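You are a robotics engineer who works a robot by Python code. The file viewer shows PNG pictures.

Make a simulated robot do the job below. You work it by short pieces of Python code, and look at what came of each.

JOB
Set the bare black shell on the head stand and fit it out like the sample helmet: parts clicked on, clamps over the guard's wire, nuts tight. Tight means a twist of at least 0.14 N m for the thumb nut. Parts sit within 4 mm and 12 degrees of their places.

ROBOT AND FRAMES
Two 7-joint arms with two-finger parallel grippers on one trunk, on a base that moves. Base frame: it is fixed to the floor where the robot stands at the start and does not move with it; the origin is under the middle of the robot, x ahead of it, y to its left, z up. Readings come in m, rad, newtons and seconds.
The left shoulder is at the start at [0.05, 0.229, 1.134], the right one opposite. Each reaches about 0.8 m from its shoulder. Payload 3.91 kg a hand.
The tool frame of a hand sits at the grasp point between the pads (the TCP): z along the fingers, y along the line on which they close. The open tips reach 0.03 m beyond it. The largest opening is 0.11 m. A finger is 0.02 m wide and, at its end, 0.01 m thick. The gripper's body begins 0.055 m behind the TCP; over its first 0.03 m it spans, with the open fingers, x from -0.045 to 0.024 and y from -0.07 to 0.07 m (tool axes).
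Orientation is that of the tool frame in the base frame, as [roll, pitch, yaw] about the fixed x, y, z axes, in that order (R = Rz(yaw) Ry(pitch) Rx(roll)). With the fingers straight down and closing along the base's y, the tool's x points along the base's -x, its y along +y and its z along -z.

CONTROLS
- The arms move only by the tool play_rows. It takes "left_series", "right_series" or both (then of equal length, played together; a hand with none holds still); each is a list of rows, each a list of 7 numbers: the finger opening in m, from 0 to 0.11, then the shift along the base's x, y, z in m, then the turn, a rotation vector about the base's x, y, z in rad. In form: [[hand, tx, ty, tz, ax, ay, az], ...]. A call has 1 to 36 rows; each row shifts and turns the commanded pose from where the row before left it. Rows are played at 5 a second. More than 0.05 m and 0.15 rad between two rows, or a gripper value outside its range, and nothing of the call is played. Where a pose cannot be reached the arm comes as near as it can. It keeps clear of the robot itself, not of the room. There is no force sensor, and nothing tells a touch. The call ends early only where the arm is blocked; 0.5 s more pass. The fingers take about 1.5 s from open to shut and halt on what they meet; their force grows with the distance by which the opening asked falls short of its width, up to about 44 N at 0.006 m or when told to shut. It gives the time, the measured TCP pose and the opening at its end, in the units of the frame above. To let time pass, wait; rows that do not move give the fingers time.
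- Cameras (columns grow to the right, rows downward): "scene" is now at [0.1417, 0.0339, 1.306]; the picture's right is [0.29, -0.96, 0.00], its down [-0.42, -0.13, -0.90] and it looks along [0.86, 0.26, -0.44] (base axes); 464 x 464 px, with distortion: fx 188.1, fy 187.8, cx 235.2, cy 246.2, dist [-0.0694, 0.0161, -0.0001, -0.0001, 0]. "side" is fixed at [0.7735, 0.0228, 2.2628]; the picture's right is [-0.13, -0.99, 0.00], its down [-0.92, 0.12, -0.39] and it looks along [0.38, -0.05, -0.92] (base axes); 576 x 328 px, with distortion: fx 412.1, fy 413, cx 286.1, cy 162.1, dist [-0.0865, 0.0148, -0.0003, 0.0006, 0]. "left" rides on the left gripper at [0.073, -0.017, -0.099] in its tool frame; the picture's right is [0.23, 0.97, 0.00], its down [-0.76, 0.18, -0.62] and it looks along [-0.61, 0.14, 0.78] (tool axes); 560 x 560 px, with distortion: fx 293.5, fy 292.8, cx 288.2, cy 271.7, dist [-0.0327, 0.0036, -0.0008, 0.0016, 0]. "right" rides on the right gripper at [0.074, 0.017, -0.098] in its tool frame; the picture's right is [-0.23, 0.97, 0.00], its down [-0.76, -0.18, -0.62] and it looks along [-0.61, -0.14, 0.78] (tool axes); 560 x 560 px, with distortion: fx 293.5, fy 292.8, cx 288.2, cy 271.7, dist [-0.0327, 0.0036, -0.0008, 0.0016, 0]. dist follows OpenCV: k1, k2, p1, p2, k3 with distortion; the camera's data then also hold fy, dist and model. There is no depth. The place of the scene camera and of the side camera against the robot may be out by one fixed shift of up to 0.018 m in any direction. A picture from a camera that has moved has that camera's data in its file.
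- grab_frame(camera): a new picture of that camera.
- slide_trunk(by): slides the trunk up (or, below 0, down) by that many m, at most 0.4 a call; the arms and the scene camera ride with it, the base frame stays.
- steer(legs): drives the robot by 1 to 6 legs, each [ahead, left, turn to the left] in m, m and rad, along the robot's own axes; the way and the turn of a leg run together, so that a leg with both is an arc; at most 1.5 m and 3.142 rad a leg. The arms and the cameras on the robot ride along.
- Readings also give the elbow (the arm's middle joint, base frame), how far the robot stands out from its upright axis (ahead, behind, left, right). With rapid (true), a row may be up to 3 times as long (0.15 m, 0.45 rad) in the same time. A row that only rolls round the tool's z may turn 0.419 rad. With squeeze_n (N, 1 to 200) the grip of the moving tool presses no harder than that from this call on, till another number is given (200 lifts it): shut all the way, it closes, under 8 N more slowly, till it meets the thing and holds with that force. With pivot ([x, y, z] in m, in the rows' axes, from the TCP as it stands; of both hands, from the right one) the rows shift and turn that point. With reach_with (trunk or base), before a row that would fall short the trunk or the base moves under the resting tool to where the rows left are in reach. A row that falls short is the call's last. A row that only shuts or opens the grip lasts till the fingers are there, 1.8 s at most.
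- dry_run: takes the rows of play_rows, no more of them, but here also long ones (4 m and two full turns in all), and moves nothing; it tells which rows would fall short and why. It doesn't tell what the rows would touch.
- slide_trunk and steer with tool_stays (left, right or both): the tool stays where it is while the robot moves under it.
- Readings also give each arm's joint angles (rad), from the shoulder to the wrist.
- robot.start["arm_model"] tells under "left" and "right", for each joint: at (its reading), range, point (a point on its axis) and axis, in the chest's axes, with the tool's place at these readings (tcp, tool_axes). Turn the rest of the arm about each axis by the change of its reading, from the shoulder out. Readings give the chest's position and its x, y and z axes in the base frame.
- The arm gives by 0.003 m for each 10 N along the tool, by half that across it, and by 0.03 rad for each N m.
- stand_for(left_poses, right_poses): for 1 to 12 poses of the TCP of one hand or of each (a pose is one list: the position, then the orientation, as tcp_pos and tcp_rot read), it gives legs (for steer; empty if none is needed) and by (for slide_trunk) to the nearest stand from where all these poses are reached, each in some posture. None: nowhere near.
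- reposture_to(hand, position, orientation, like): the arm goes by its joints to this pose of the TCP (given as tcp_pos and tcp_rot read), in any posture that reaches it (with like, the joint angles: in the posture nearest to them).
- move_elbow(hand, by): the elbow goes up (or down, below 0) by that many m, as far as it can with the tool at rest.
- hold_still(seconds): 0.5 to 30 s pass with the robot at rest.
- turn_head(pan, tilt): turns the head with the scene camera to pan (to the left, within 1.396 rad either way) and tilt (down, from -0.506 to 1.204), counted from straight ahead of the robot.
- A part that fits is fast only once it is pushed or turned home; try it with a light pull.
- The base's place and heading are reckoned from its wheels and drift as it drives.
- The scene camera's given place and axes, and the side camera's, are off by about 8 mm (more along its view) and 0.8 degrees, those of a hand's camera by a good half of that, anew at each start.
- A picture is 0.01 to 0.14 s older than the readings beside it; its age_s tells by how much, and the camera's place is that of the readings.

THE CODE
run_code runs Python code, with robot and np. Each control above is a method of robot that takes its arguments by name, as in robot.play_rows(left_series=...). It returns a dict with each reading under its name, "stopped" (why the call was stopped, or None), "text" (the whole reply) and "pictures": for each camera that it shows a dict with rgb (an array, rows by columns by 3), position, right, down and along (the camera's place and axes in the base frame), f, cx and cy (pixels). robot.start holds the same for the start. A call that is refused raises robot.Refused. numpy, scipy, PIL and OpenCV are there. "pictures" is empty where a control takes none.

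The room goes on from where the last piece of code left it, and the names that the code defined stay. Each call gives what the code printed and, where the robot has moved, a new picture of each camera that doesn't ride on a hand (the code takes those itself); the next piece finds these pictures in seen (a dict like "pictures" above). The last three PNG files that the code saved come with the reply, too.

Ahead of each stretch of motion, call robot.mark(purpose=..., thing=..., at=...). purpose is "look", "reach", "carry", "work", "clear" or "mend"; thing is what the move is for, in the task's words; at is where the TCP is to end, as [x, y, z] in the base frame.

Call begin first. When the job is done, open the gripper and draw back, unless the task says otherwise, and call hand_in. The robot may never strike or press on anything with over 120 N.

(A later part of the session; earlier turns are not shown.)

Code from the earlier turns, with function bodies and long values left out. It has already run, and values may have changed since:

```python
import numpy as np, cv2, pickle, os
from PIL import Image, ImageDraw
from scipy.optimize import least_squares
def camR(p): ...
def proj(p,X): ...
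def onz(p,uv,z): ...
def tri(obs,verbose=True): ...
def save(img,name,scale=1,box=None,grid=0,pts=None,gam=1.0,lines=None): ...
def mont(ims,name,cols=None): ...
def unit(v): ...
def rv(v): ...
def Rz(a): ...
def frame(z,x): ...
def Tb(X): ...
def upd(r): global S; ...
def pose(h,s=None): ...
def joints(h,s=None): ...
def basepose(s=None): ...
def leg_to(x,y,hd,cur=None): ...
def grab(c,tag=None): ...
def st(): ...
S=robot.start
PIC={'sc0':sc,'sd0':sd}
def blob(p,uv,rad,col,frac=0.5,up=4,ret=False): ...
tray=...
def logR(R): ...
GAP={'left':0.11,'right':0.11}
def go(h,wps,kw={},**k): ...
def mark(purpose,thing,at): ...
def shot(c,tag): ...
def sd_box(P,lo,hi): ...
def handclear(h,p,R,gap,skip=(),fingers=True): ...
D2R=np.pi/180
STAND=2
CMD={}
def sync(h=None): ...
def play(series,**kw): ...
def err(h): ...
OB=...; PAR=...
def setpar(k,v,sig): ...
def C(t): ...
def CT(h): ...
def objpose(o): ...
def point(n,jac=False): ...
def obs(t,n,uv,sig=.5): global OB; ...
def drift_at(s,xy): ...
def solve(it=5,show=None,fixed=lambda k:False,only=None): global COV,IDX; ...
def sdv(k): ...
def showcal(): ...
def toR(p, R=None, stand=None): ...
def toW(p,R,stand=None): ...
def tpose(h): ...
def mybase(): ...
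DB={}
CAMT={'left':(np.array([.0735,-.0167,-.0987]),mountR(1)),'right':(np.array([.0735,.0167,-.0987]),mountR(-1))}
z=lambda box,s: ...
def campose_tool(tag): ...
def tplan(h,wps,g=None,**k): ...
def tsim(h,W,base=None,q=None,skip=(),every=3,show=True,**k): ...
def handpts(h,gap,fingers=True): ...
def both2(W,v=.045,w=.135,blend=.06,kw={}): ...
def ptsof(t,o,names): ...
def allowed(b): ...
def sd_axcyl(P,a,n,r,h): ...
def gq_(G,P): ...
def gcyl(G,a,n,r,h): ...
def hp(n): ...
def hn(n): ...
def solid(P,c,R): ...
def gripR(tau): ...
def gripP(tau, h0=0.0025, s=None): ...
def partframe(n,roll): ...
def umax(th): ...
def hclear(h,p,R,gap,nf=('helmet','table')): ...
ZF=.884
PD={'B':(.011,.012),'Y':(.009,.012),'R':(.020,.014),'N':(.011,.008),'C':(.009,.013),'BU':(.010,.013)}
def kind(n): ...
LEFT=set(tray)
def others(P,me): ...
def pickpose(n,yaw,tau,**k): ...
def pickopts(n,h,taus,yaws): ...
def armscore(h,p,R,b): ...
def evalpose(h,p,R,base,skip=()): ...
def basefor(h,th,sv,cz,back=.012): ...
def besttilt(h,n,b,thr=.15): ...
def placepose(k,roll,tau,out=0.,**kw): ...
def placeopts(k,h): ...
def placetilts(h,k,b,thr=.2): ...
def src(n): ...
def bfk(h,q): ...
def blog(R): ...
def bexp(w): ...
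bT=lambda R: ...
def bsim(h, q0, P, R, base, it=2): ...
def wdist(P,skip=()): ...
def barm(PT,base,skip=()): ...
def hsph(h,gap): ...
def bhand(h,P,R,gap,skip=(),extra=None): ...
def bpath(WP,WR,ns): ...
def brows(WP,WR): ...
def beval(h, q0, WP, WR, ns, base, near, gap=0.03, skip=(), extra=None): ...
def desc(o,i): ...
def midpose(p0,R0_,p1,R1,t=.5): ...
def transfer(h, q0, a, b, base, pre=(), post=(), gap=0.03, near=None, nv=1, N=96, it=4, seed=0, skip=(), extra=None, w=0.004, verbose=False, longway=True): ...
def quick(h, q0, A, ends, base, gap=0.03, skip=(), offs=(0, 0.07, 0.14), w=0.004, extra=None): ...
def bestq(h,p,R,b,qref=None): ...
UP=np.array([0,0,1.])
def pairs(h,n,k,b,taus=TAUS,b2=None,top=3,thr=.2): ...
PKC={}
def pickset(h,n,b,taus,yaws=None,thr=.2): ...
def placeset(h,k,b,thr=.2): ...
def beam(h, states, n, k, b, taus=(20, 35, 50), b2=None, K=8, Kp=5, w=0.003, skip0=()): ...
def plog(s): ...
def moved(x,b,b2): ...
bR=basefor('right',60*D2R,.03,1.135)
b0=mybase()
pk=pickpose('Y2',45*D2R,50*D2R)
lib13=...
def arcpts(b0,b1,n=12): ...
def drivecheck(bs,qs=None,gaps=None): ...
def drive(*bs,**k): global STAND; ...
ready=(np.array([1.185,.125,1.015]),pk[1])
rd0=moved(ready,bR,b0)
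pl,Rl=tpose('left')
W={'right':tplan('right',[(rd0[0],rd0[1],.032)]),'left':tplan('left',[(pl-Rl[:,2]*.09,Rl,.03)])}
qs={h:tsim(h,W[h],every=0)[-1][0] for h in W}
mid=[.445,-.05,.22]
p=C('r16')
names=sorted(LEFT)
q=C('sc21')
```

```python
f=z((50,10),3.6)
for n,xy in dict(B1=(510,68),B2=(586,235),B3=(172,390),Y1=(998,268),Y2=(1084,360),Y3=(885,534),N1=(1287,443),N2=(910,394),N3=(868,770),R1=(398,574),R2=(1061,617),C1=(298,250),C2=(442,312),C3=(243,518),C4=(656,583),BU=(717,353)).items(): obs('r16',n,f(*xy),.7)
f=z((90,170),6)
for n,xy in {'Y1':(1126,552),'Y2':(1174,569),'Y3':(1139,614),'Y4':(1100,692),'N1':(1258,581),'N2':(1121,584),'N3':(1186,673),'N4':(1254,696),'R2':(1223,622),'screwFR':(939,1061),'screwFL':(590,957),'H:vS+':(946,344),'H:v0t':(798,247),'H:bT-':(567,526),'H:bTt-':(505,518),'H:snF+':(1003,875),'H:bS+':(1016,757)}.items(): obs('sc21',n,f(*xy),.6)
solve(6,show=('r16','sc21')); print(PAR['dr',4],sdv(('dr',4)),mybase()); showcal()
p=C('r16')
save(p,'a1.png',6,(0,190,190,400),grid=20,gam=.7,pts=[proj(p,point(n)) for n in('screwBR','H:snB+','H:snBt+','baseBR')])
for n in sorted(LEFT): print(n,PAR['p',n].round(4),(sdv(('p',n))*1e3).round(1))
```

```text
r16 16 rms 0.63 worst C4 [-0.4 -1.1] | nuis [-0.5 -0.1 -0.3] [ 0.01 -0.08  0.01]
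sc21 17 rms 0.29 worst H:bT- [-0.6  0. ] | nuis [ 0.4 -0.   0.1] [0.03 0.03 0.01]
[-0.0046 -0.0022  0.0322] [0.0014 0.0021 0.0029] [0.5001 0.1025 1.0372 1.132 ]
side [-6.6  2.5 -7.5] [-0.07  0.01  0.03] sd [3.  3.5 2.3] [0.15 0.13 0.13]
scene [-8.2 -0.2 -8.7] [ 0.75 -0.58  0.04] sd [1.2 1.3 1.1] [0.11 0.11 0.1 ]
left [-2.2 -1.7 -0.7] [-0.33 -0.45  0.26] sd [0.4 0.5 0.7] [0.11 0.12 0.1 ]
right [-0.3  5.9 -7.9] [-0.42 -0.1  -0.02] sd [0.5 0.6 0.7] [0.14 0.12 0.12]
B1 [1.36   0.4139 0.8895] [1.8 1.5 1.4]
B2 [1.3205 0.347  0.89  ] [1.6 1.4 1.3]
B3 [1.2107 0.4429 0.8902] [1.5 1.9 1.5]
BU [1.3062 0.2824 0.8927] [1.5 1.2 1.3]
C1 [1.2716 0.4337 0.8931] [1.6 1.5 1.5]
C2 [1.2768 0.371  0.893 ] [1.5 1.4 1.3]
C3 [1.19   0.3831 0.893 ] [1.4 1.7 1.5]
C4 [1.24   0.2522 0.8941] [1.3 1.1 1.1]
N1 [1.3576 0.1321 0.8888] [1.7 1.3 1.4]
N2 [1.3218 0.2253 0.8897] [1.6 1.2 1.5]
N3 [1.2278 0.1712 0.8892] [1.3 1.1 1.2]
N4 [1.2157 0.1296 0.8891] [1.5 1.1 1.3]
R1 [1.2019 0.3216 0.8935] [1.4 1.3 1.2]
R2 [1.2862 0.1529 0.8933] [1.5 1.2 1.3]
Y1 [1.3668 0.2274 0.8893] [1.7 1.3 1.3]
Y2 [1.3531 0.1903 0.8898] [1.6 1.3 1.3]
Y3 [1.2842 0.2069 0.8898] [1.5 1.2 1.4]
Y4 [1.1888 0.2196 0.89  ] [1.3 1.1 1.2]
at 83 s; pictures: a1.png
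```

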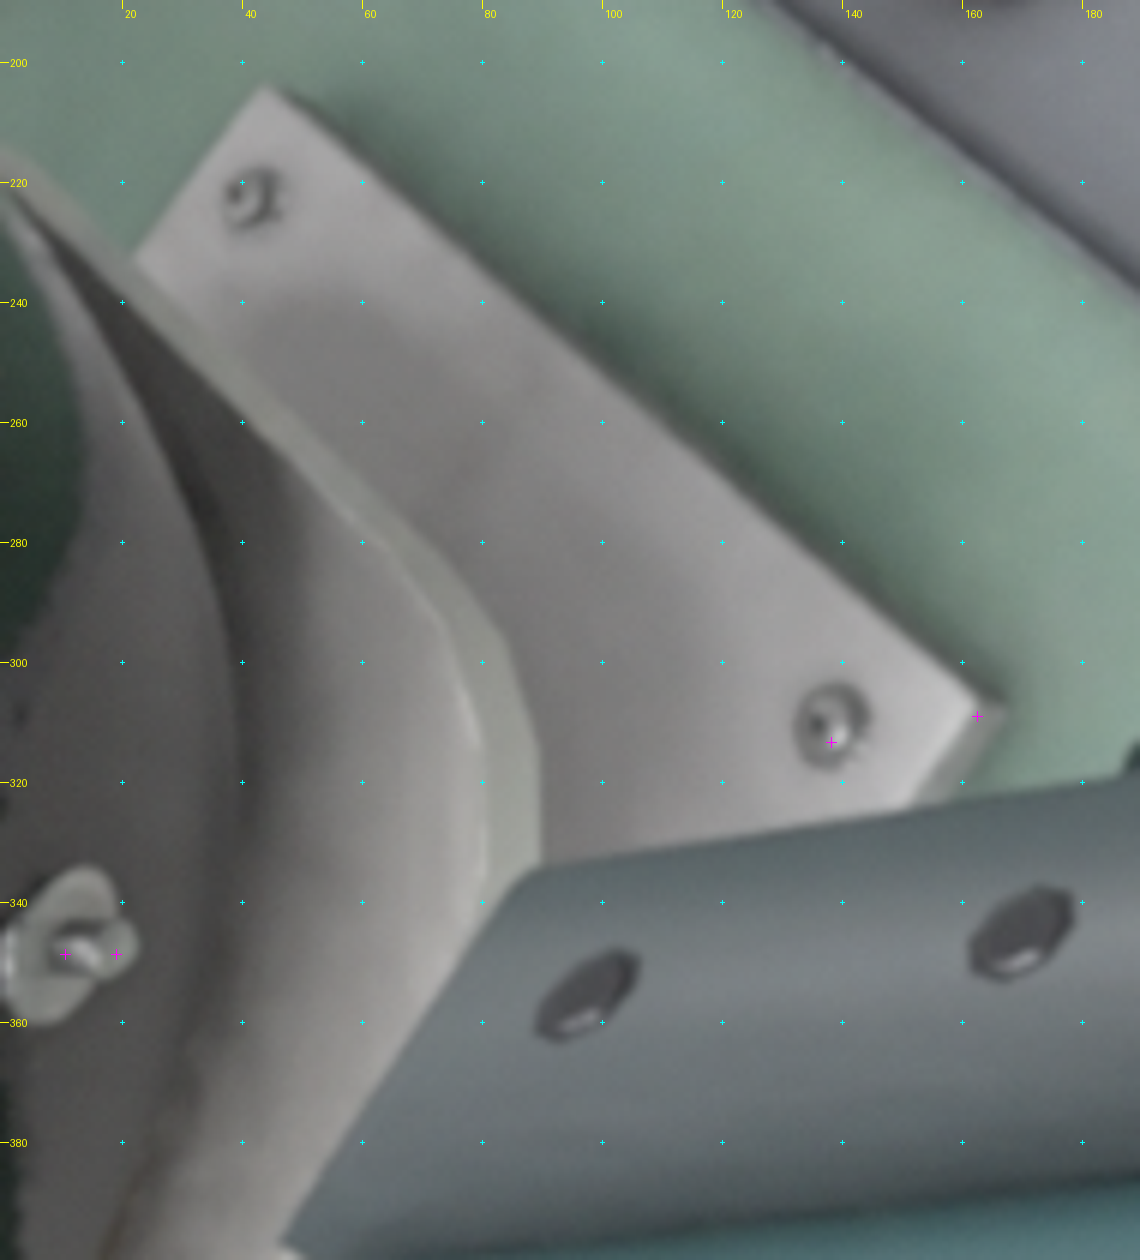

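```python
obs('r16','H:snB+',(10.5,347),1.);obs('r16','H:snBt+',(18,347.5),1.);obs('r16','screwBR',(138.2,310.5),.7)
solve(3,show=('r16','sc21'))
p=C('r16'); f=z((50,10),3.6); f2=z((90,170),6)
print(tri([(p,f(1432,425)),(C('sc21'),f2(1299,572))]))
for xy in[(1432,425),(1200,335),(800,170),(500,20),(400,35),(250,215),(55,455),(300,660),(580,885),(1150,840),(1330,600)]: print(xy,onz(p,f(*xy),.889).round(4))
lib14=r'''
def cylsil(p,c,n,r,h,m=48):
    F=frame(n,[1,0,0] if abs(n[0])<.9 else[0,1,0]); t=np.linspace(0,2*np.pi,m,endpoint=False); ring_=np.c_[np.cos(t),np.sin(t),0*t]*r
    return [proj(p,c+(ring_+[0,0,k])@F.T) for k in(0,h)]
def contour(p,uv,rad,col,frac=.5):
    c,E,_=blob(p,uv,rad,col,frac,ret=True); return E
def hulldist(U,E):
    H=cv2.convexHull(U.astype(np.float32))[:,0].astype(float); T=np.roll(H,-1,0)-H; Nn=np.c_[T[:,1],-T[:,0]]; Nn/=np.linalg.norm(Nn,axis=1)[:,None]+1e-12
    if (Nn[0]@(H[0]-H.mean(0)))<0: Nn=-Nn
    return ((E[:,None]-H)*Nn).sum(-1).max(1)
def nchroma(p,col):
    a=p['rgb'].astype(float); q=dict(p); s=a.sum(2,keepdims=True)/3+12; q['rgb']=a/s*100; return q
def fitcyl(t,n,z0=None,rh=None,col=None,verbose=True):
    p=C(t); X=PAR['p',n]; r0,h0=PD[kind(n)]; d=np.linalg.norm(X-p['position']); E=contour(p,proj(p,X),r0*p['f']/d,col or tray[n][1],.4)[::3]; z0=ZF if z0 is None else z0
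    fn=lambda x:hulldist(np.concatenate(cylsil(p,np.r_[x[:2],z0],UP,*(x[2:4] if rh is None else rh))),E)
    s=least_squares(fn,np.r_[X[:2],r0,h0][:4 if rh is None else 2],x_scale=.001,loss='soft_l1',f_scale=.5,diff_step=None,jac='3-point' if False else '2-point') if False else least_squares(lambda y:fn(np.r_[X[:2],r0,h0][:len(y)]+(y-1)*.01),np.ones(4 if rh is None else 2),loss='soft_l1',f_scale=.5,diff_step=3e-3)
    x=np.r_[X[:2],r0,h0][:len(s.x)]+(s.x-1)*.01
    if verbose: print(n,x[:2].round(4),((x[:2]-X[:2])*1e3).round(1),(x[2:]*1e3).round(1),'rms %.2f'%np.sqrt((s.fun**2).mean()))
    return x
'''
open('lib14.py','w').write(lib14); exec(lib14)
for n in('Y1','Y2','Y3','B1','B2','B3','R1','N1','N2','N3'): fitcyl('r16',n,.883)
```

```text
r16 19 rms 0.62 worst C4 [-0.4 -1.2] | nuis [-0.4  0.  -0.3] [ 0.02 -0.08 -0.02]
sc21 17 rms 0.29 worst H:bT- [-0.6  0. ] | nuis [ 0.3 -0.1  0.1] [0.04 0.03 0.01]
(array([1.3779, 0.1037, 0.8898]), array([0.8, 0.8]))
(1432, 425) [1.3788 0.1046 0.889 ]
(1200, 335) [1.3743 0.1681 0.889 ]
(800, 170) [1.3696 0.3001 0.889 ]
(500, 20) [1.3751 0.4327 0.889 ]
(400, 35) [1.3556 0.4647 0.889 ]
(250, 215) [1.2748 0.4666 0.889 ]
(55, 455) [1.1712 0.4691 0.889 ]
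(300, 660) [1.1649 0.3361 0.889 ]
(580, 885) [1.1608 0.2184 0.889 ]
(1150, 840) [1.2506 0.1032 0.889 ]
(1330, 600) [1.3254 0.1006 0.889 ]
Y1 [1.3696 0.2298] [2.8 2.5] [8.  7.4] rms 0.19
Y2 [1.3556 0.192 ] [2.6 1.8] [8.1 7.1] rms 0.17
Y3 [1.2858 0.2087] [1.6 2. ] [8.2 6.6] rms 0.13
B1 [1.3633 0.4204] [3.5 6.7] [10.9  7.3] rms 0.33
B2 [1.3232 0.3523] [2.9 5.5] [11.1  6.6] rms 0.23
B3 [1.211  0.4498] [0.5 7.1] [10.9  7.1] rms 0.30
R1 [1.2025 0.3293] [0.7 7.9] [19.2  7.4] rms 0.36
N1 [1.3604 0.1332] [2.9 1.2] [11.3  5.4] rms 0.22
N2 [1.325  0.2284] [3.2 3.2] [11.   5.7] rms 0.28
N3 [1.229 0.174] [1.2 2.9] [11.5  2.6] rms 0.09
at 83 s; pictures: none, as the robot has not moved
```

```python
print([onz(p,f(*xy),.889).round(4) for xy in[(1200,315),(800,135),(560,30)]])
_oth0=globals().get('_oth0',others)
def others(P,me):
    rim=np.maximum(sd_box(P,[1.158,.098,.87],[1.386,.472,.890]),-sd_box(P,[1.163,.103,.8],[1.381,.467,1.]))
    return np.minimum(_oth0(P,me),rim)
PD['Y']=(.0085,.012); PKC.clear(); bR=mybase()
s0=[dict(q=joints('right'),A=[tpose('right')],f=0,log=[])]
s1=sorted(beam('right',s0,'Y2','snB+',bR,Kp=12)+beam('right',s0,'Y1','snB+',bR,Kp=12),key=lambda s:-s['f'])[:10]
s2=[]
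for s in s1: s2+=beam('right',[s],'Y1' if s['log'][0][0]=='Y2' else 'Y2','snF+',bR)
s2=sorted(s2,key=lambda s:-s['f'])[:12]
s3=beam('right',s2,'R1','ear+',bR)
for s in s3[:4]: plog(s)
```

```text
[array([1.3795, 0.1713, 0.889 ]), array([1.3799, 0.3079, 0.889 ]), array([1.3803, 0.409 , 0.889 ])]
f -0.60
   Y1 snB+ 35 30 180 
       m 1.90 arm 4.97 self 8.62 body 3.79 fing 3.78 err 1.46 rows 6 q [ 0.94  1.17 -0.75  0.95 -2.02  1.02  0.22] 
       m 1.48 arm 3.23 self 8.65 body 1.07 fing 1.01 err 1.46 rows 20 q [ 0.33  1.86 -1.01  1.72  0.4   1.09  0.9 ]
   Y2 snF+ 50 30 105 
       m 1.48 arm 3.23 self 8.99 body 1.07 fing 1.21 err 1.43 rows 21 q [-0.71  1.84  0.09  1.32 -2.02  0.27  1.01] 
       m 1.26 arm 2.95 self 8.69 body 2.56 fing 1.37 err 1.43 rows 28 q [ 0.37  1.98 -1.21  2.1   0.52  1.02  1.89]
   R1 ear+ 50 75 150 
       m 0.95 arm 2.58 self 8.69 body 0.80 fing 1.55 err 1.48 rows 32 q [ 0.42  1.39 -0.55  1.53 -1.43  0.6  -0.39] 
       m 1.02 arm 2.58 self 7.95 body 1.11 fing 3.01 err 1.49 rows 26 q [ 0.47  2.2  -0.92  2.02  0.05  0.93  1.93]
f -0.61
   Y2 snB+ 50 45 225 
       m 1.78 arm 4.46 self 8.74 body 4.85 fing 4.06 err 1.49 rows 5 q [ 0.82  1.5  -1.09  1.2  -1.38  0.44 -0.17] 
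       m 1.04 arm 3.65 self 8.44 body 2.41 fing 1.57 err 1.49 rows 18 q [ 1.46  2.08 -1.88  2.2   0.3   0.26  0.28]
   Y1 snF+ 50 30 120 
       m 1.33 arm 3.65 self 8.44 body 2.41 fing 1.69 err 1.49 rows 18 q [ 0.7   1.32 -0.77  1.2  -2.14  0.65  0.54] 
       m 0.89 arm 4.50 self 8.37 body 3.46 fing 2.10 err 1.47 rows 27 q [ 0.82  2.05 -1.43  2.22  0.18  0.75  2.09]
   R1 ear+ 50 90 150 
       m 0.89 arm 3.79 self 8.37 body 2.28 fing 1.65 err 1.48 rows 32 q [ 0.97  1.39 -1.16  1.32 -0.9   0.74 -1.01] 
       m 1.42 arm 3.91 self 8.40 body 1.92 fing 2.01 err 1.49 rows 28 q [ 0.97  2.04 -1.15  2.02 -0.36  0.98  2.31]
f -0.71
   Y2 snB+ 50 15 225 
       m 1.55 arm 3.89 self 8.76 body 4.85 fing 4.06 err 1.49 rows 5 q [ 0.83  1.42 -1.03  1.37 -2.4   0.79  1.09] 
       m 1.04 arm 3.65 self 8.18 body 2.41 fing 1.45 err 1.49 rows 17 q [ 1.67  2.12 -2.    2.2  -0.2   0.25  0.75]
   Y1 snF+ 50 0 120 
       m 1.12 arm 2.41 self 8.18 body 2.41 fing 1.99 err 1.49 rows 17 q [ 1.11  1.2  -1.23  1.17 -2.53  1.04  1.29] 
       m 0.78 arm 2.41 self 8.33 body 3.06 fing 2.05 err 1.48 rows 24 q [ 1.1   2.04 -1.61  2.22 -0.03  0.74  2.28]
   R1 ear+ 50 105 150 
       m 0.89 arm 4.46 self 8.33 body 2.55 fing 1.73 err 1.49 rows 33 q [ 1.28  1.28 -1.51  1.06 -0.65  1.01 -1.39] 
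       m 1.56 arm 5.05 self 8.55 body 2.70 fing 2.05 err 1.50 rows 29 q [ 1.36  1.99 -1.39  2.02 -0.57  1.06  2.5 ]
f -0.81
   Y2 snB+ 50 45 225 
       m 1.78 arm 4.46 self 8.74 body 4.85 fing 4.06 err 1.49 rows 5 q [ 0.82  1.5  -1.09  1.2  -1.38  0.44 -0.17] 
       m 1.04 arm 3.65 self 8.44 body 2.41 fing 1.57 err 1.49 rows 18 q [ 1.46  2.08 -1.88  2.2   0.3   0.26  0.28]
   Y1 snF+ 50 30 120 
       m 1.33 arm 3.65 self 8.44 body 2.41 fing 1.69 err 1.49 rows 18 q [ 0.7   1.32 -0.77  1.2  -2.14  0.65  0.54] 
       m 0.89 arm 4.50 self 8.37 body 3.46 fing 2.10 err 1.47 rows 27 q [ 0.82  2.05 -1.43  2.22  0.18  0.75  2.09]
   R1 ear+ 35 105 150 
       m 0.70 arm 3.74 self 8.37 body 1.53 fing 0.71 err 1.49 rows 32 q [ 1.1   1.2  -1.06  1.08 -1.23  1.21 -1.05] 
       m 1.00 arm 3.79 self 8.08 body 2.51 fing 1.86 err 1.49 rows 29 q [ 0.84  2.14 -1.27  2.1   0.12  0.81  1.8 ]
at 83 s; pictures: none, as the robot has not moved
```

```python
TAU=45*D2R; YAW=40*D2R
pk=pickpose('Y2',YAW,TAU); H=handpts('right',.027)
print(hclear('right',*pk,.027),(others(pk[0]+H[:,:3]@pk[1].T,'Y2')-H[:,3]).min())
W=tplan('right',[(pk[0]+UP*.028,pk[1],.027)]); tsim('right',W,every=0)
mark('reach','yellow snap cap',toR(pk[0]))
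go('right',W); shot('right','r17'); p=C('r17')
save(p,'a1.png',4,(150,70,450,330),grid=20,pts=[proj(p,PAR['p',n]) for n in('Y1','Y2','Y3','N1','N2','R2')])
```

```text
{'table': np.float64(0.02749999999999995), 'wall': np.float64(0.06107913393929376), 'post': np.float64(0.3522811759128898), 'sample': np.float64(0.15500000298023225), 'helmet': np.float64(0.15500000298023225)} 0.010642135623730953
right 6 rows margin 0.52 (j2) err 0.000 0.00 clear 0.138 self 0.140 hand 0.035 table row 5 q [ 0.87  1.49 -0.99  1.22 -1.64  0.67  0.08]
right at [1.3493 0.1577 0.9437] meas-cmd mm [1.5 0.7 0.9] deg [ 0.39 -0.46  0.05] gap 0.027 q [ 0.86  1.48 -0.96  1.2  -1.64  0.66  0.07] elb [ 1.   -0.1   1.11] cz 1.132
at 85 s; pictures: scene, side, a1.png
```

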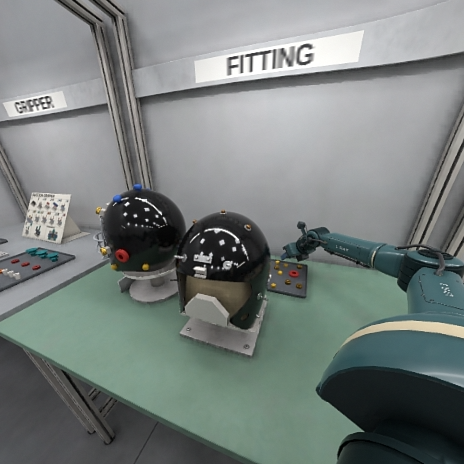

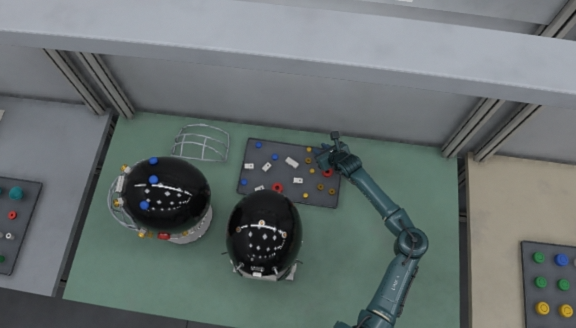

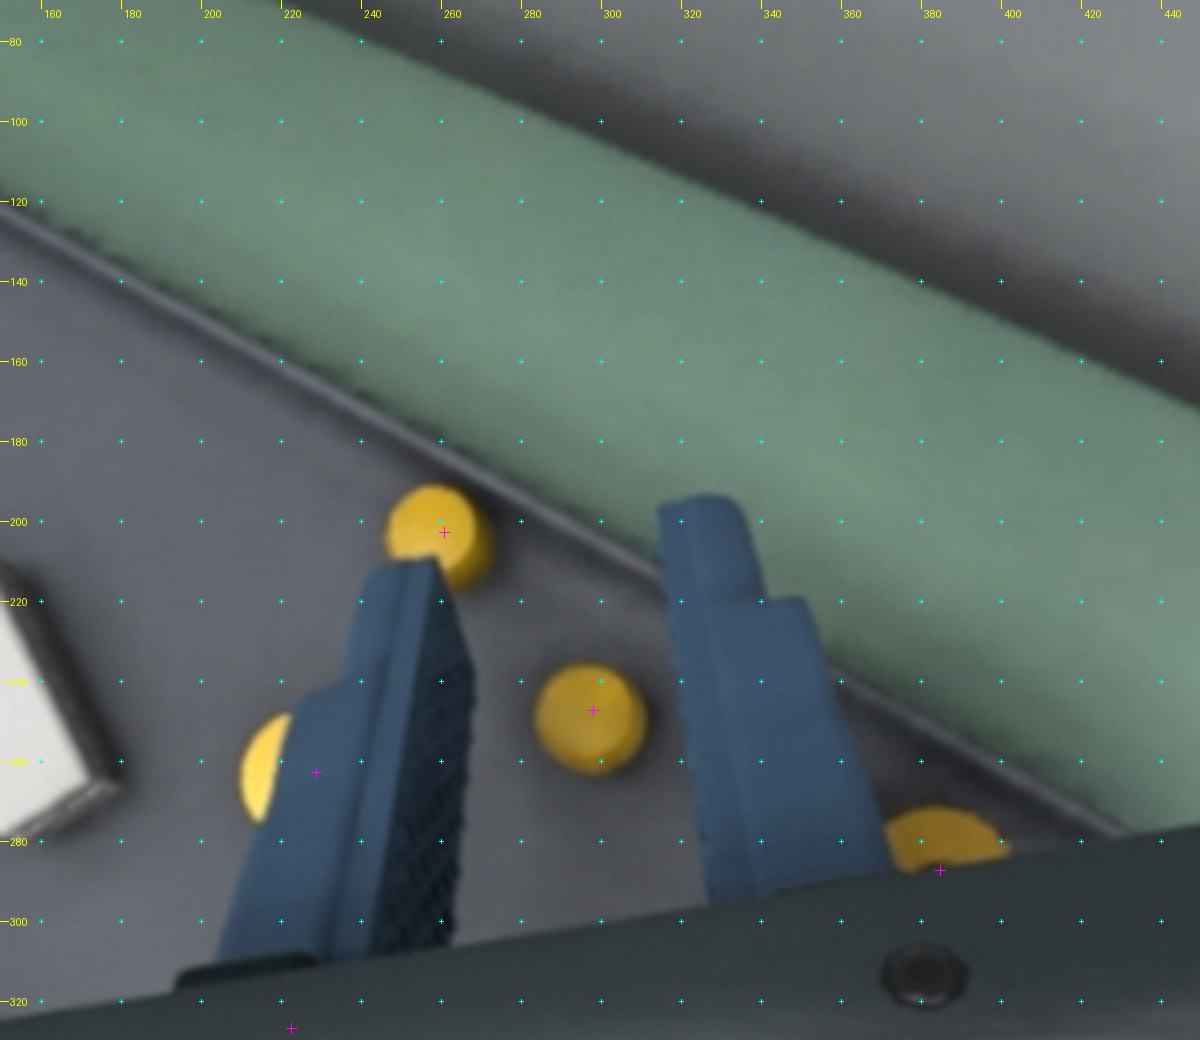

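```python
def crop(t,X,half=20,scale=10,gam=.8,lines=None,pts=None,grid=10):
    p=C(t); uv=proj(p,X) if len(X)==3 else np.array(X); box=(int(uv[0])-half,int(uv[1])-half,int(uv[0])+half,int(uv[1])+half)
    im=save(p,None,scale,box,grid=grid,gam=gam,lines=lines,pts=pts); ImageDraw.Draw(im).text((5,im.height-14),t+' '+str(box[:2]),fill=(255,255,255)); return im
ims=[crop('r17',PAR['p',n]) for n in('Y1','Y2')]+[crop('r16',PAR['p',n]) for n in('Y1','Y2','Y3','B2','N1','N2')]
best=[]
for t in PIC:
    if t[0] in'lr' and 'stand' in PIC[t]:
        p=C(t)
        for n in('mYB','mYF','mB0','mBL','mR'):
            X=PAR['p',n]; c=(X-p['position'])@camR(p)
            if c[2]>0:
                uv=proj(p,X)
                if 10<uv.min() and uv.max()<550 and uv[1]<300: best.append((c[2].round(3),t,n))
print(sorted(best)[:14])
mont(ims,'a1.png',4)
```

```text
[(np.float64(0.184), 'l26', 'mYB'), (np.float64(0.208), 'l27', 'mYB'), (np.float64(0.209), 'l28', 'mYB'), (np.float64(0.219), 'l26', 'mR'), (np.float64(0.235), 'l25', 'mBL'), (np.float64(0.242), 'l27', 'mR'), (np.float64(0.244), 'l28', 'mR'), (np.float64(0.264), 'l29', 'mYB'), (np.float64(0.28), 'l4', 'mYB'), (np.float64(0.28), 'l5', 'mYB'), (np.float64(0.281), 'l6', 'mYB'), (np.float64(0.281), 'l7', 'mYB'), (np.float64(0.283), 'l25', 'mB0'), (np.float64(0.299), 'l29', 'mR')]
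at 85 s; pictures: a1.png
```

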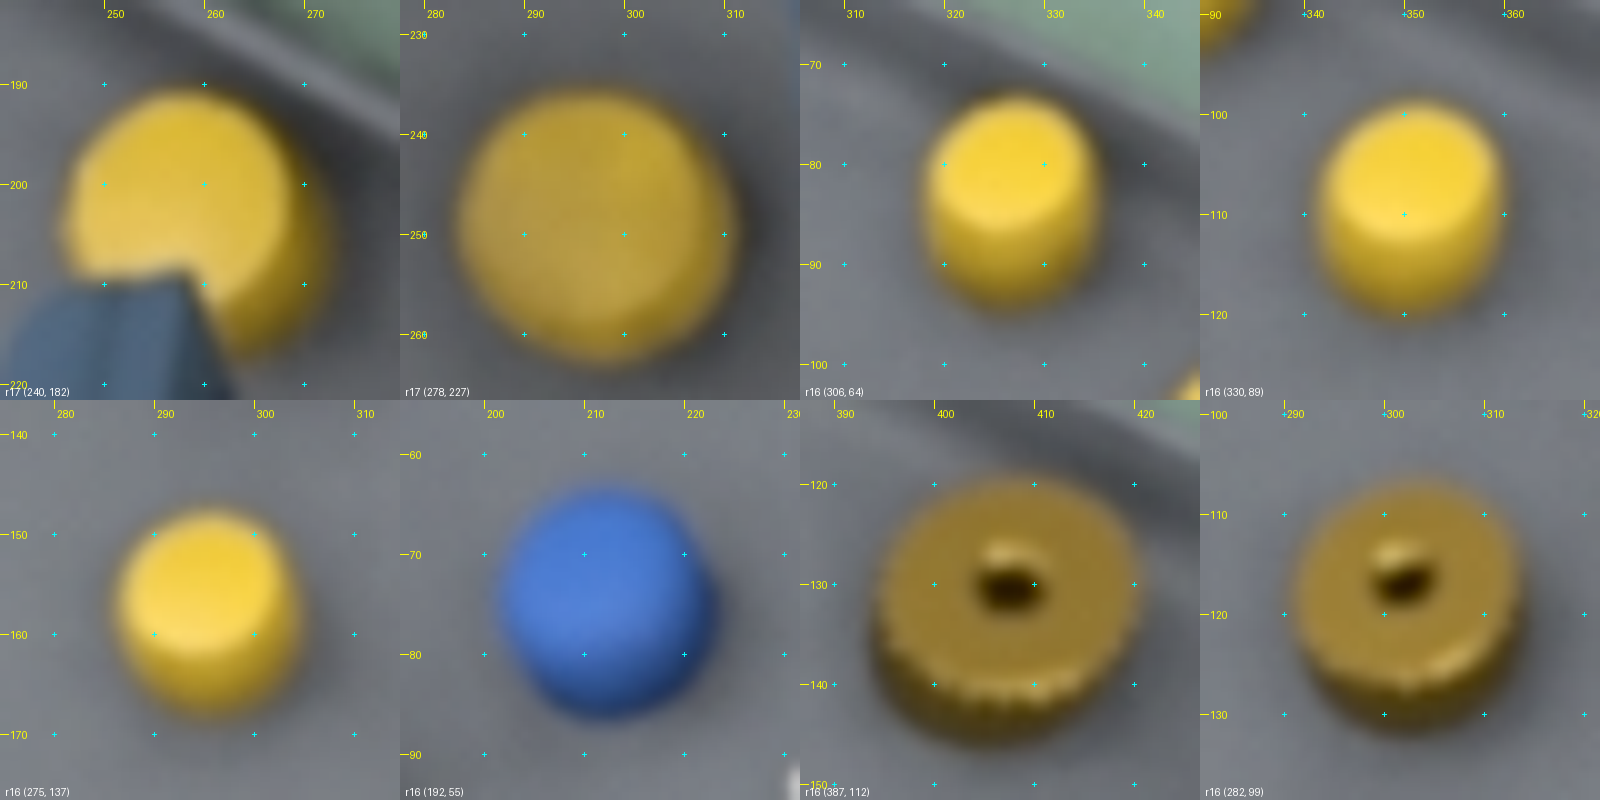

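```python
obs('r17','Y2',(297.1,249.3),.6); obs('r17','Y1',(259.5,204.5),.8); solve(3,show=('r16','r17'))
a,b=C('r16'),C('r17')
for n,u,v in[('Y2 top',(350.7,105.8),(295.5,247.3)),('Y1 top',(326.4,79.9),(257.5,201.3)),('Y2 bot',(350.2,112.3),(297.3,249.7))]: print(n,tri([(a,u),(b,v)]))
print(PAR['p','Y2'],PAR['p','Y1'])
def ovl(t,c,n,rb,rt,h):
    p=C(t); return [np.r_[x,x[:1]] for x in(cylsil(p,c,n,rb,h)[0],cylsil(p,c,n,rt,h)[1])]
ims=[]
for t,n in[('r17','Y2'),('r17','Y1'),('r16','Y2'),('r16','Y1')]:
    c=np.r_[PAR['p',n][:2],.8835]; ims.append(crop(t,PAR['p',n],lines=ovl(t,c,UP,.0085,.007,.012)))
for t in('l26','l27'): ims.append(crop(t,PAR['p','mYB'],gam=.6))
ims.append(crop('l26',PAR['p','mR'],half=40,scale=5,gam=.6));ims.append(crop('l25',PAR['p','mB0'],gam=.6))
mont(ims,'a1.png',4)
```

```text
r16 19 rms 0.62 worst C4 [-0.4 -1.2] | nuis [-0.6  0.3 -0.3] [ 0.   -0.1  -0.02]
r17 2 rms 0.13 worst Y1 [ 0.2 -0. ] | nuis [ 0.2 -0.4  0. ] [0.02 0.01 0.  ]
Y2 top (array([1.3526, 0.1904, 0.8952]), array([0.1, 0.1]))
Y1 top (array([1.3665, 0.2275, 0.8949]), array([0., 0.]))
Y2 bot (array([1.3526, 0.1906, 0.8863]), array([0., 0.]))
[1.3524 0.1901 0.8902] [1.3662 0.2273 0.8897]
at 85 s; pictures: a1.png
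```

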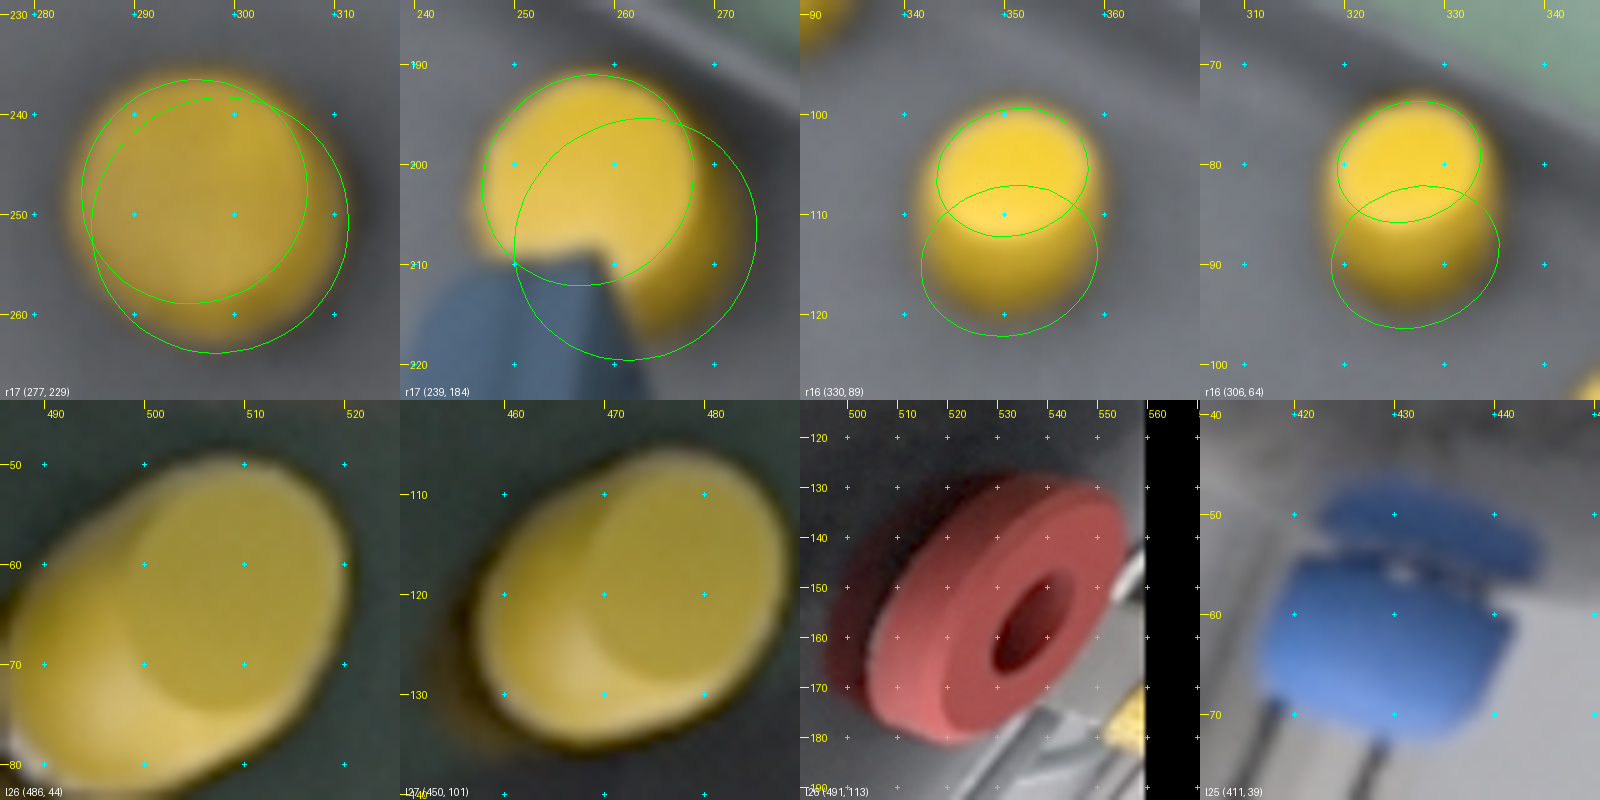

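```python
lib15=r'''
OFF={h:(np.zeros(3),np.eye(3)) for h in('left','right')}
def setoff(tag):
    h=PIC[tag]['cam']; p,R=campose_tool(tag); c,Q=tpose(h); OFF[h]=(c-p,Q@R.T); print('offset cmd-true mm',(OFF[h][0]*1e3).round(1),'deg',np.degrees(logR(OFF[h][1])).round(2))
def cz(h,p,R): return p+OFF[h][0],OFF[h][1]@R
def grip(h,n=30,gap=0.): return play({h:[[gap,0,0,0,0,0,0]]},squeeze_n=n)
'''
open('lib15.py','w').write(lib15); exec(lib15)
ZF=.885; PD['Y']=(.0085,.010); setoff('r17')
pk=pickpose('Y2',YAW,TAU,h0=.0018); t=cz('right',*pk)
go('right',tplan('right',[(t[0],t[1],.027)]),v=.02)
grip('right',30); err('right'); shot('right','r18'); p=C('r18'); Y2c=np.r_[PAR['p','Y2'][:2],ZF]
crop('r18',PAR['p','Y2'],half=70,scale=7,lines=ovl('r18',Y2c,UP,.0085,.007,.010)).save('a1.png')
```

```text
offset cmd-true mm [-3.4 -0.6 -0.3] deg [-0.46  0.43 -0.11]
right at [1.3449 0.1568 0.9173] meas-cmd mm [1.4 0.4 2.5] deg [ 0.19 -0.68 -0.04] gap 0.027 q [ 0.81  1.47 -0.99  1.2  -1.64  0.6   0.09] elb [ 1.01 -0.1   1.11] cz 1.132
right at [1.3449 0.1568 0.9173] meas-cmd mm [1.4 0.4 2.5] deg [ 0.19 -0.68 -0.04] gap 0.0157 q [ 0.81  1.47 -0.99  1.2  -1.64  0.6   0.09] elb [ 1.01 -0.1   1.11] cz 1.132
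at 86 s; pictures: scene, side, a1.png
```

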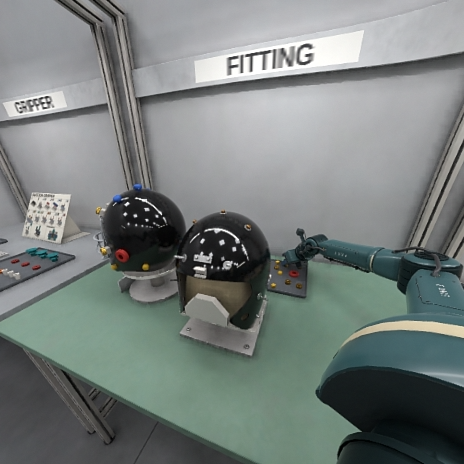

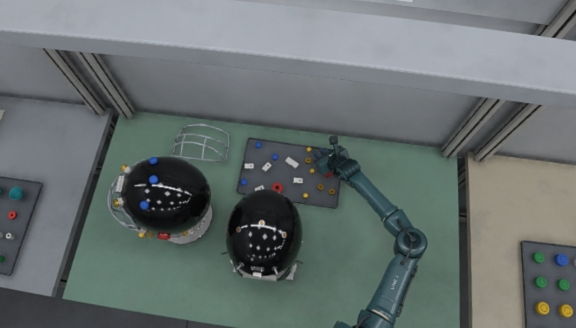

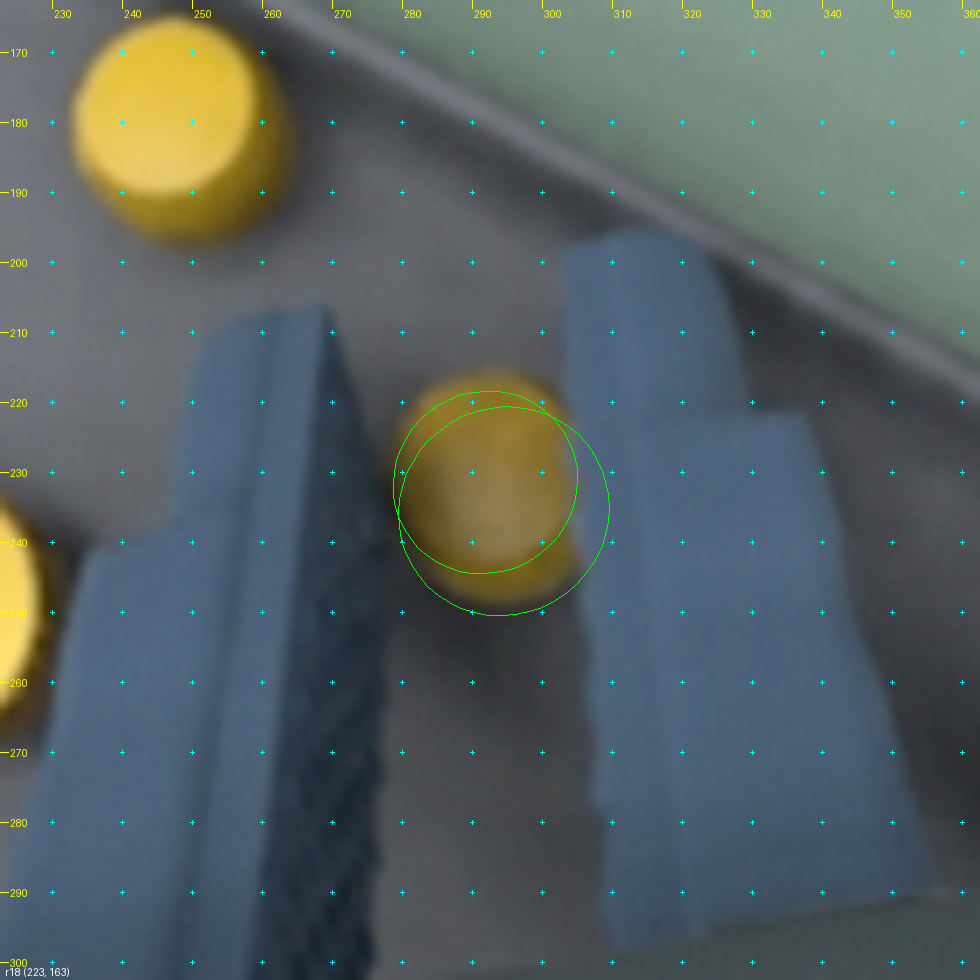

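```python
for t in('r13','r14','r15','r16','r17','r18'):
    P_=PIC[t]; p,R=pose('right',P_['S']); o=R.T@(np.array(P_['position'])-p); Q=R.T@camR(P_)
    pt,Rt=campose_tool(t); pm,Rm=toW(p,R,P_['stand'])
    print(t,(o*1e3).round(1),np.degrees(logR(CAMT['right'][1].T@Q)).round(2),'true-meas',((pt-pm)*1e3).round(1),P_.get('age_s'))
print(CAMT['right'][0]*1e3, CT('right')['position']*1e3)
print(Tb(CMD['right'][0]),tpose('right')[0])
```

```text
r13 [ 73.8  19.3 -99.9] [ 0.07 -0.18 -0.04] true-meas [ 0.9 -0.8 -2.1] 0.13
r14 [ 75.5  18.  -98.3] [ 0.02 -0.2  -0.23] true-meas [ 2.2  0.1 -0.9] 0.139
r15 [ 75.3  17.7 -98.6] [ 0.1  -0.14 -0.08] true-meas [ 2.  -0.1 -0.8] 0.124
r16 [ 74.8  18.6 -97.1] [-0.07 -0.09 -0.07] true-meas [1.9 0.6 0.4] 0.127
r17 [ 73.8  17.9 -97.5] [-0.02 -0.07 -0.05] true-meas [ 1.9 -0.1 -0.6] 0.118
r18 [ 73.8  18.  -96.1] [ 0.06 -0.14 -0.17] true-meas [ 2.4  0.6 -1.5] 0.124
[ 73.5  16.7 -98.7] [  73.7813   16.5501 -108.5592]
[1.3435 0.1564 0.9148] [1.3379 0.1801 0.9148]
at 86 s; pictures: none, as the robot has not moved
```

```python
for h in('left','right'):
    O=[];Wv=[]; seenp=set()
    for t,P_ in PIC.items():
        if P_['cam']!=h: continue
        key=tuple(P_['position'])
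        if key in seenp: continue
        seenp.add(key); p,R=pose(h,P_['S']); O.append(R.T@(np.array(P_['position'])-p)); Wv.append(logR(CAMT[h][1].T@R.T@camR(P_)))
    O=np.array(O);Wv=np.array(Wv); print(h,len(O),(O.mean(0)*1e3).round(1),(O.std(0)*1e3).round(1),(CAMT[h][0]*1e3).round(1),np.degrees(Wv.mean(0)).round(2),np.degrees(Wv.std(0)).round(2))
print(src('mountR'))
```

```text
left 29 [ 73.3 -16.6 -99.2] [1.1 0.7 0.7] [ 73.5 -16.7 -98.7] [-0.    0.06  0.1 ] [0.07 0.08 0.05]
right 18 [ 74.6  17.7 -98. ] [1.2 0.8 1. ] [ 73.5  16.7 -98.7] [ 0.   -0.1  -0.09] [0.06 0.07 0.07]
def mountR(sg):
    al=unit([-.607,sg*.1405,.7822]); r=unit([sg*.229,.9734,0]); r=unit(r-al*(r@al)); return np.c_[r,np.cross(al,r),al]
at 86 s; pictures: none, as the robot has not moved
```

```python
lib16=r'''
def fuse(P_):
    if P_['cam'] not in CAMT or P_.get('fused'): return
    h=P_['cam']; p,R=pose(h,P_['S']); o=p+R@CAMT[h][0]; Q=R@CAMT[h][1]; Rc=camR(P_); Rm=rv(logR(Q@Rc.T)/2)@Rc
    P_['orig']=(np.array(P_['position']),Rc); P_.update(position=(o+np.array(P_['position']))/2,right=Rm[:,0],down=Rm[:,1],along=Rm[:,2],fused=True)
def shot(c,tag):
    p=grab(c,tag); p['stand']=STAND; fuse(p); p['cmd']={h:CMD[h] for h in CMD}; return p
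'''
open('lib16.py','w').write(lib16); exec(lib16)
for h in('left','right'):
    O=[];Wv=[]; seenp=set()
    for t,P_ in PIC.items():
        if P_['cam']!=h or tuple(P_['position']) in seenp: continue
        seenp.add(tuple(P_['position'])); p,R=pose(h,P_['S']); O.append(R.T@(np.array(P_['position'])-p)); Wv.append(logR(CAMT[h][1].T@R.T@camR(P_)))
    CAMT[h]=(np.mean(O,0),CAMT[h][1]@rv(np.mean(Wv,0)))
for P_ in PIC.values(): fuse(P_)
f=z((223,163),7)
obs('r18','Y1',f(185,133),.8)
# finger corners with the jaws on the cap
print([(o[0],o[1],o[2].round(1)) for o in OB if o[1].startswith('T:') and o[0][0]=='r'][:8])
solve(5,show=('r16','r17','r18','sc21')); showcal(); print(PAR['fing',0]*1e3, CT('right')['position']*1e3,CT('left')['position']*1e3); print(objpose('H')[0],PAR['p','Y1'],PAR['p','Y2'])
q=CT('right'); g=S['right_finger_gap']; fg=PAR['fing',0]
pts=[proj(q,[sx*fg[0],sy*(g/2+fg[1]),fg[2]]) for sx in(1,-1) for sy in(1,-1)]
crop('r18',PAR['p','Y2'],half=45,scale=12,pts=pts,gam=.6).save('a1.png'); setoff('r18')
```

```text
[('r3', 'T:++', array([397.6, 178.2])), ('r3', 'T:-+', array([398., 214.])), ('r3', 'T:+-', array([184.8, 224.4])), ('r3', 'T:--', array([199.2, 252.8]))]
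r16 19 rms 0.62 worst C4 [-0.4 -1.2] | nuis [-0.5 -0.1 -0.4] [ 0.02 -0.09 -0.02]
sc21 17 rms 0.30 worst H:bT- [-0.7  0.1] | nuis [ 0.2  0.2 -0.1] [0.01 0.03 0.  ]
r17 2 rms 0.08 worst Y1 [ 0.1 -0. ] | nuis [ 0.1 -0.3 -0. ] [0.01 0.01 0.  ]
r18 1 rms 0.08 worst Y1 [0.1 0. ] | nuis [0.2 0.  0. ] [-0.    0.01  0.  ]
side [-7.2  3.2 -6.9] [-0.07  0.05  0.01] sd [2.9 3.3 2.3] [0.14 0.12 0.13]
scene [-8.5  0.6 -8.8] [ 0.8  -0.54  0.  ] sd [1.2 1.2 1.1] [0.1  0.11 0.1 ]
left [-2.5 -2.  -1. ] [-0.34 -0.44  0.23] sd [0.4 0.5 0.7] [0.11 0.11 0.1 ]
right [-0.6  7.4 -7.7] [-0.36 -0.09 -0.06] sd [0.5 0.6 0.7] [0.13 0.12 0.11]
[ 9.8489  0.7466 29.7532] [  73.7348   16.9366 -108.591 ] [ 74.8408 -19.5137 -98.6799]
[0.995  0.3267 1.0748] [1.3654 0.2269 0.8903] [1.3518 0.1897 0.8908]
offset cmd-true mm [-1.9 -0.5 -1.5] deg [-0.24  0.7   0.  ]
at 86 s; pictures: a1.png
```

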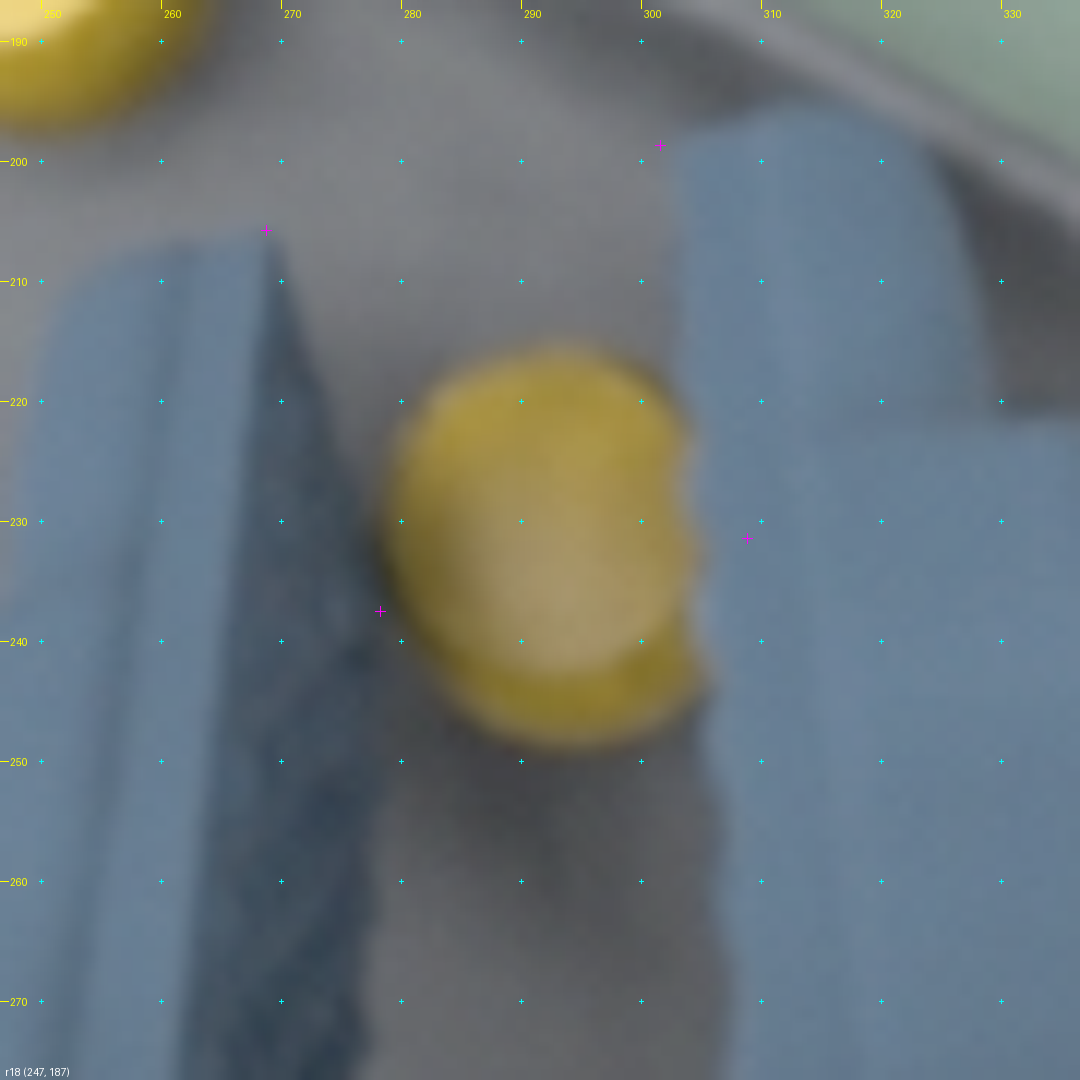

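```python
lib17=r'''
HELD={}
def inhand(tag,uv,zc,zb=None,yaw=None):
    # the held part, still on the tray: uv is the picture of its axis at height zc
    h=PIC[tag]['cam']; p,R=campose_tool(tag); X=onz(C(tag),uv,zc); X[2]=ZF if zb is None else zb; c=R.T@(X-p); n=R.T@UP
    print('part in tool mm',(c*1e3).round(1),'axis',n.round(3)); c[1]=0; n[1]=0; n=unit(n); F=frame(n,[1,0,1.] if True else 0)
    F=np.c_[np.cross([0,-1.,0],n),[0,-1.,0],n]; HELD[h]=(c,F); return c,F
def placeat(h,k,roll,out=0.,back=0.,P=None,n=None,side=0.):
    c,F=HELD[h]; n=hn(k) if n is None else n; G=partframe(n,roll); R=G@F.T; return (hp(k) if P is None else P)+n*out-G[:,0]*back+G[:,1]*side-R@c,R
def tr(h,a,b,pre=(),post=(),gap=None,nv=1,q=None,base=None,**k):
    s,W,qe,d=transfer(h,joints(h) if q is None else q,a,b,mybase() if base is None else base,pre,post,GAP[h] if gap is None else gap,nv=nv,**k); print('%.2f'%s,d); return W,qe,s
def run(h,W,g,kw={},check=True,**k):
    gs=g if np.ndim(g) else[g]*(len(W)-1); T=tplan(h,[(p,R,x) for (p,R),x in zip(W[1:],gs)])
    return go(h,T,kw=kw,**k)
def chk(h,W,g,**k):
    return tsim(h,tplan(h,[(p,R,g) for p,R in W[1:]]),every=0,**k)
'''
open('lib17.py','w').write(lib17); exec(lib17)
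ZF=.8855; c,F=inhand('r18',(294.2,233.6),ZF); print(F, gripP(TAU)[1].T)
LEFT.discard('Y2'); a=tpose('right'); PL={}
for roll in(195,210,225):
    hv=placeat('right','snB+',roll*D2R,.016,.016); pre=placeat('right','snB+',roll*D2R,.045,.04)
    print(roll,min(hclear('right',*placeat('right','snB+',roll*D2R),.017).values()),end=' ')
    PL[roll]=tr('right',a,hv,pre=[(a[0]+UP*.04,a[1])],post=[pre],gap=.017)
```

```text
part in tool mm [-11.1   0.2  32.6] axis [ 0.708  0.006 -0.706]
[[ 0.7063  0.      0.7079]
 [ 0.     -1.      0.    ]
 [ 0.7079  0.     -0.7063]] [[ 0.7071  0.      0.7071]
 [ 0.     -1.      0.    ]
 [ 0.7071  0.     -0.7071]]
195 0.022803204813972116 1.00 m 1.70 arm 5.47 self 8.69 body 4.27 fing 2.53 err 1.50 rows 19 q [ 1.01  1.99 -1.46  1.9   0.06  0.8   1.  ]
210 0.022976131159812212 1.00 m 1.39 arm 4.87 self 8.37 body 3.74 fing 2.47 err 1.49 rows 18 q [ 1.19  2.06 -1.65  2.04  0.17  0.6   0.65]
225 0.022300102030858398 1.00 m 1.12 arm 3.91 self 8.04 body 3.18 fing 2.36 err 1.49 rows 18 q [ 1.46  2.13 -1.92  2.15  0.31  0.44  0.25]
at 86 s; pictures: none, as the robot has not moved
```

```python
ROLL=195*D2R; W=PL[195][0]; chk('right',W,0.017)
mark('carry','yellow snap cap',toR(placeat('right','snB+',ROLL)[0]))
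run('right',W,0.); shot('right','r19'); p=C('r19')
def heldovl(t,r,rt,h_):
    h=PIC[t]['cam']; c,F=HELD[h]; q=CT(h); return [np.r_[x,x[:1]] for x in(cylsil(q,c,F[:,2],r,h_)[0],cylsil(q,c,F[:,2],rt,h_)[1])]
mont([save(p,None,1.7,gam=.6,pts=ptsof('r19','H',['snB+','snF+','ear+','bS+'])),crop('r19',(290,215),half=48,scale=10,gam=.6,pts=ptsof('r19','H',['snB+','snBt+']),lines=heldovl('r19',.0085,.007,.01))],'a1.png')
```

```text
right 21 rows margin 0.52 (j2) err 0.000 0.00 clear 0.137 self 0.141 hand 0.020 helmet row 20 q [ 1.02  1.99 -1.46  1.9   0.05  0.8   1.01]
right at [1.067  0.1721 0.9992] meas-cmd mm [1.2 0.7 0.1] deg [-0.27 -0.33 -0.  ] gap 0.0157 q [ 0.99  1.98 -1.44  1.89  0.05  0.8   1.  ] elb [ 0.92 -0.2   1.19] cz 1.1319
at 91 s; pictures: scene, side, a1.png
```

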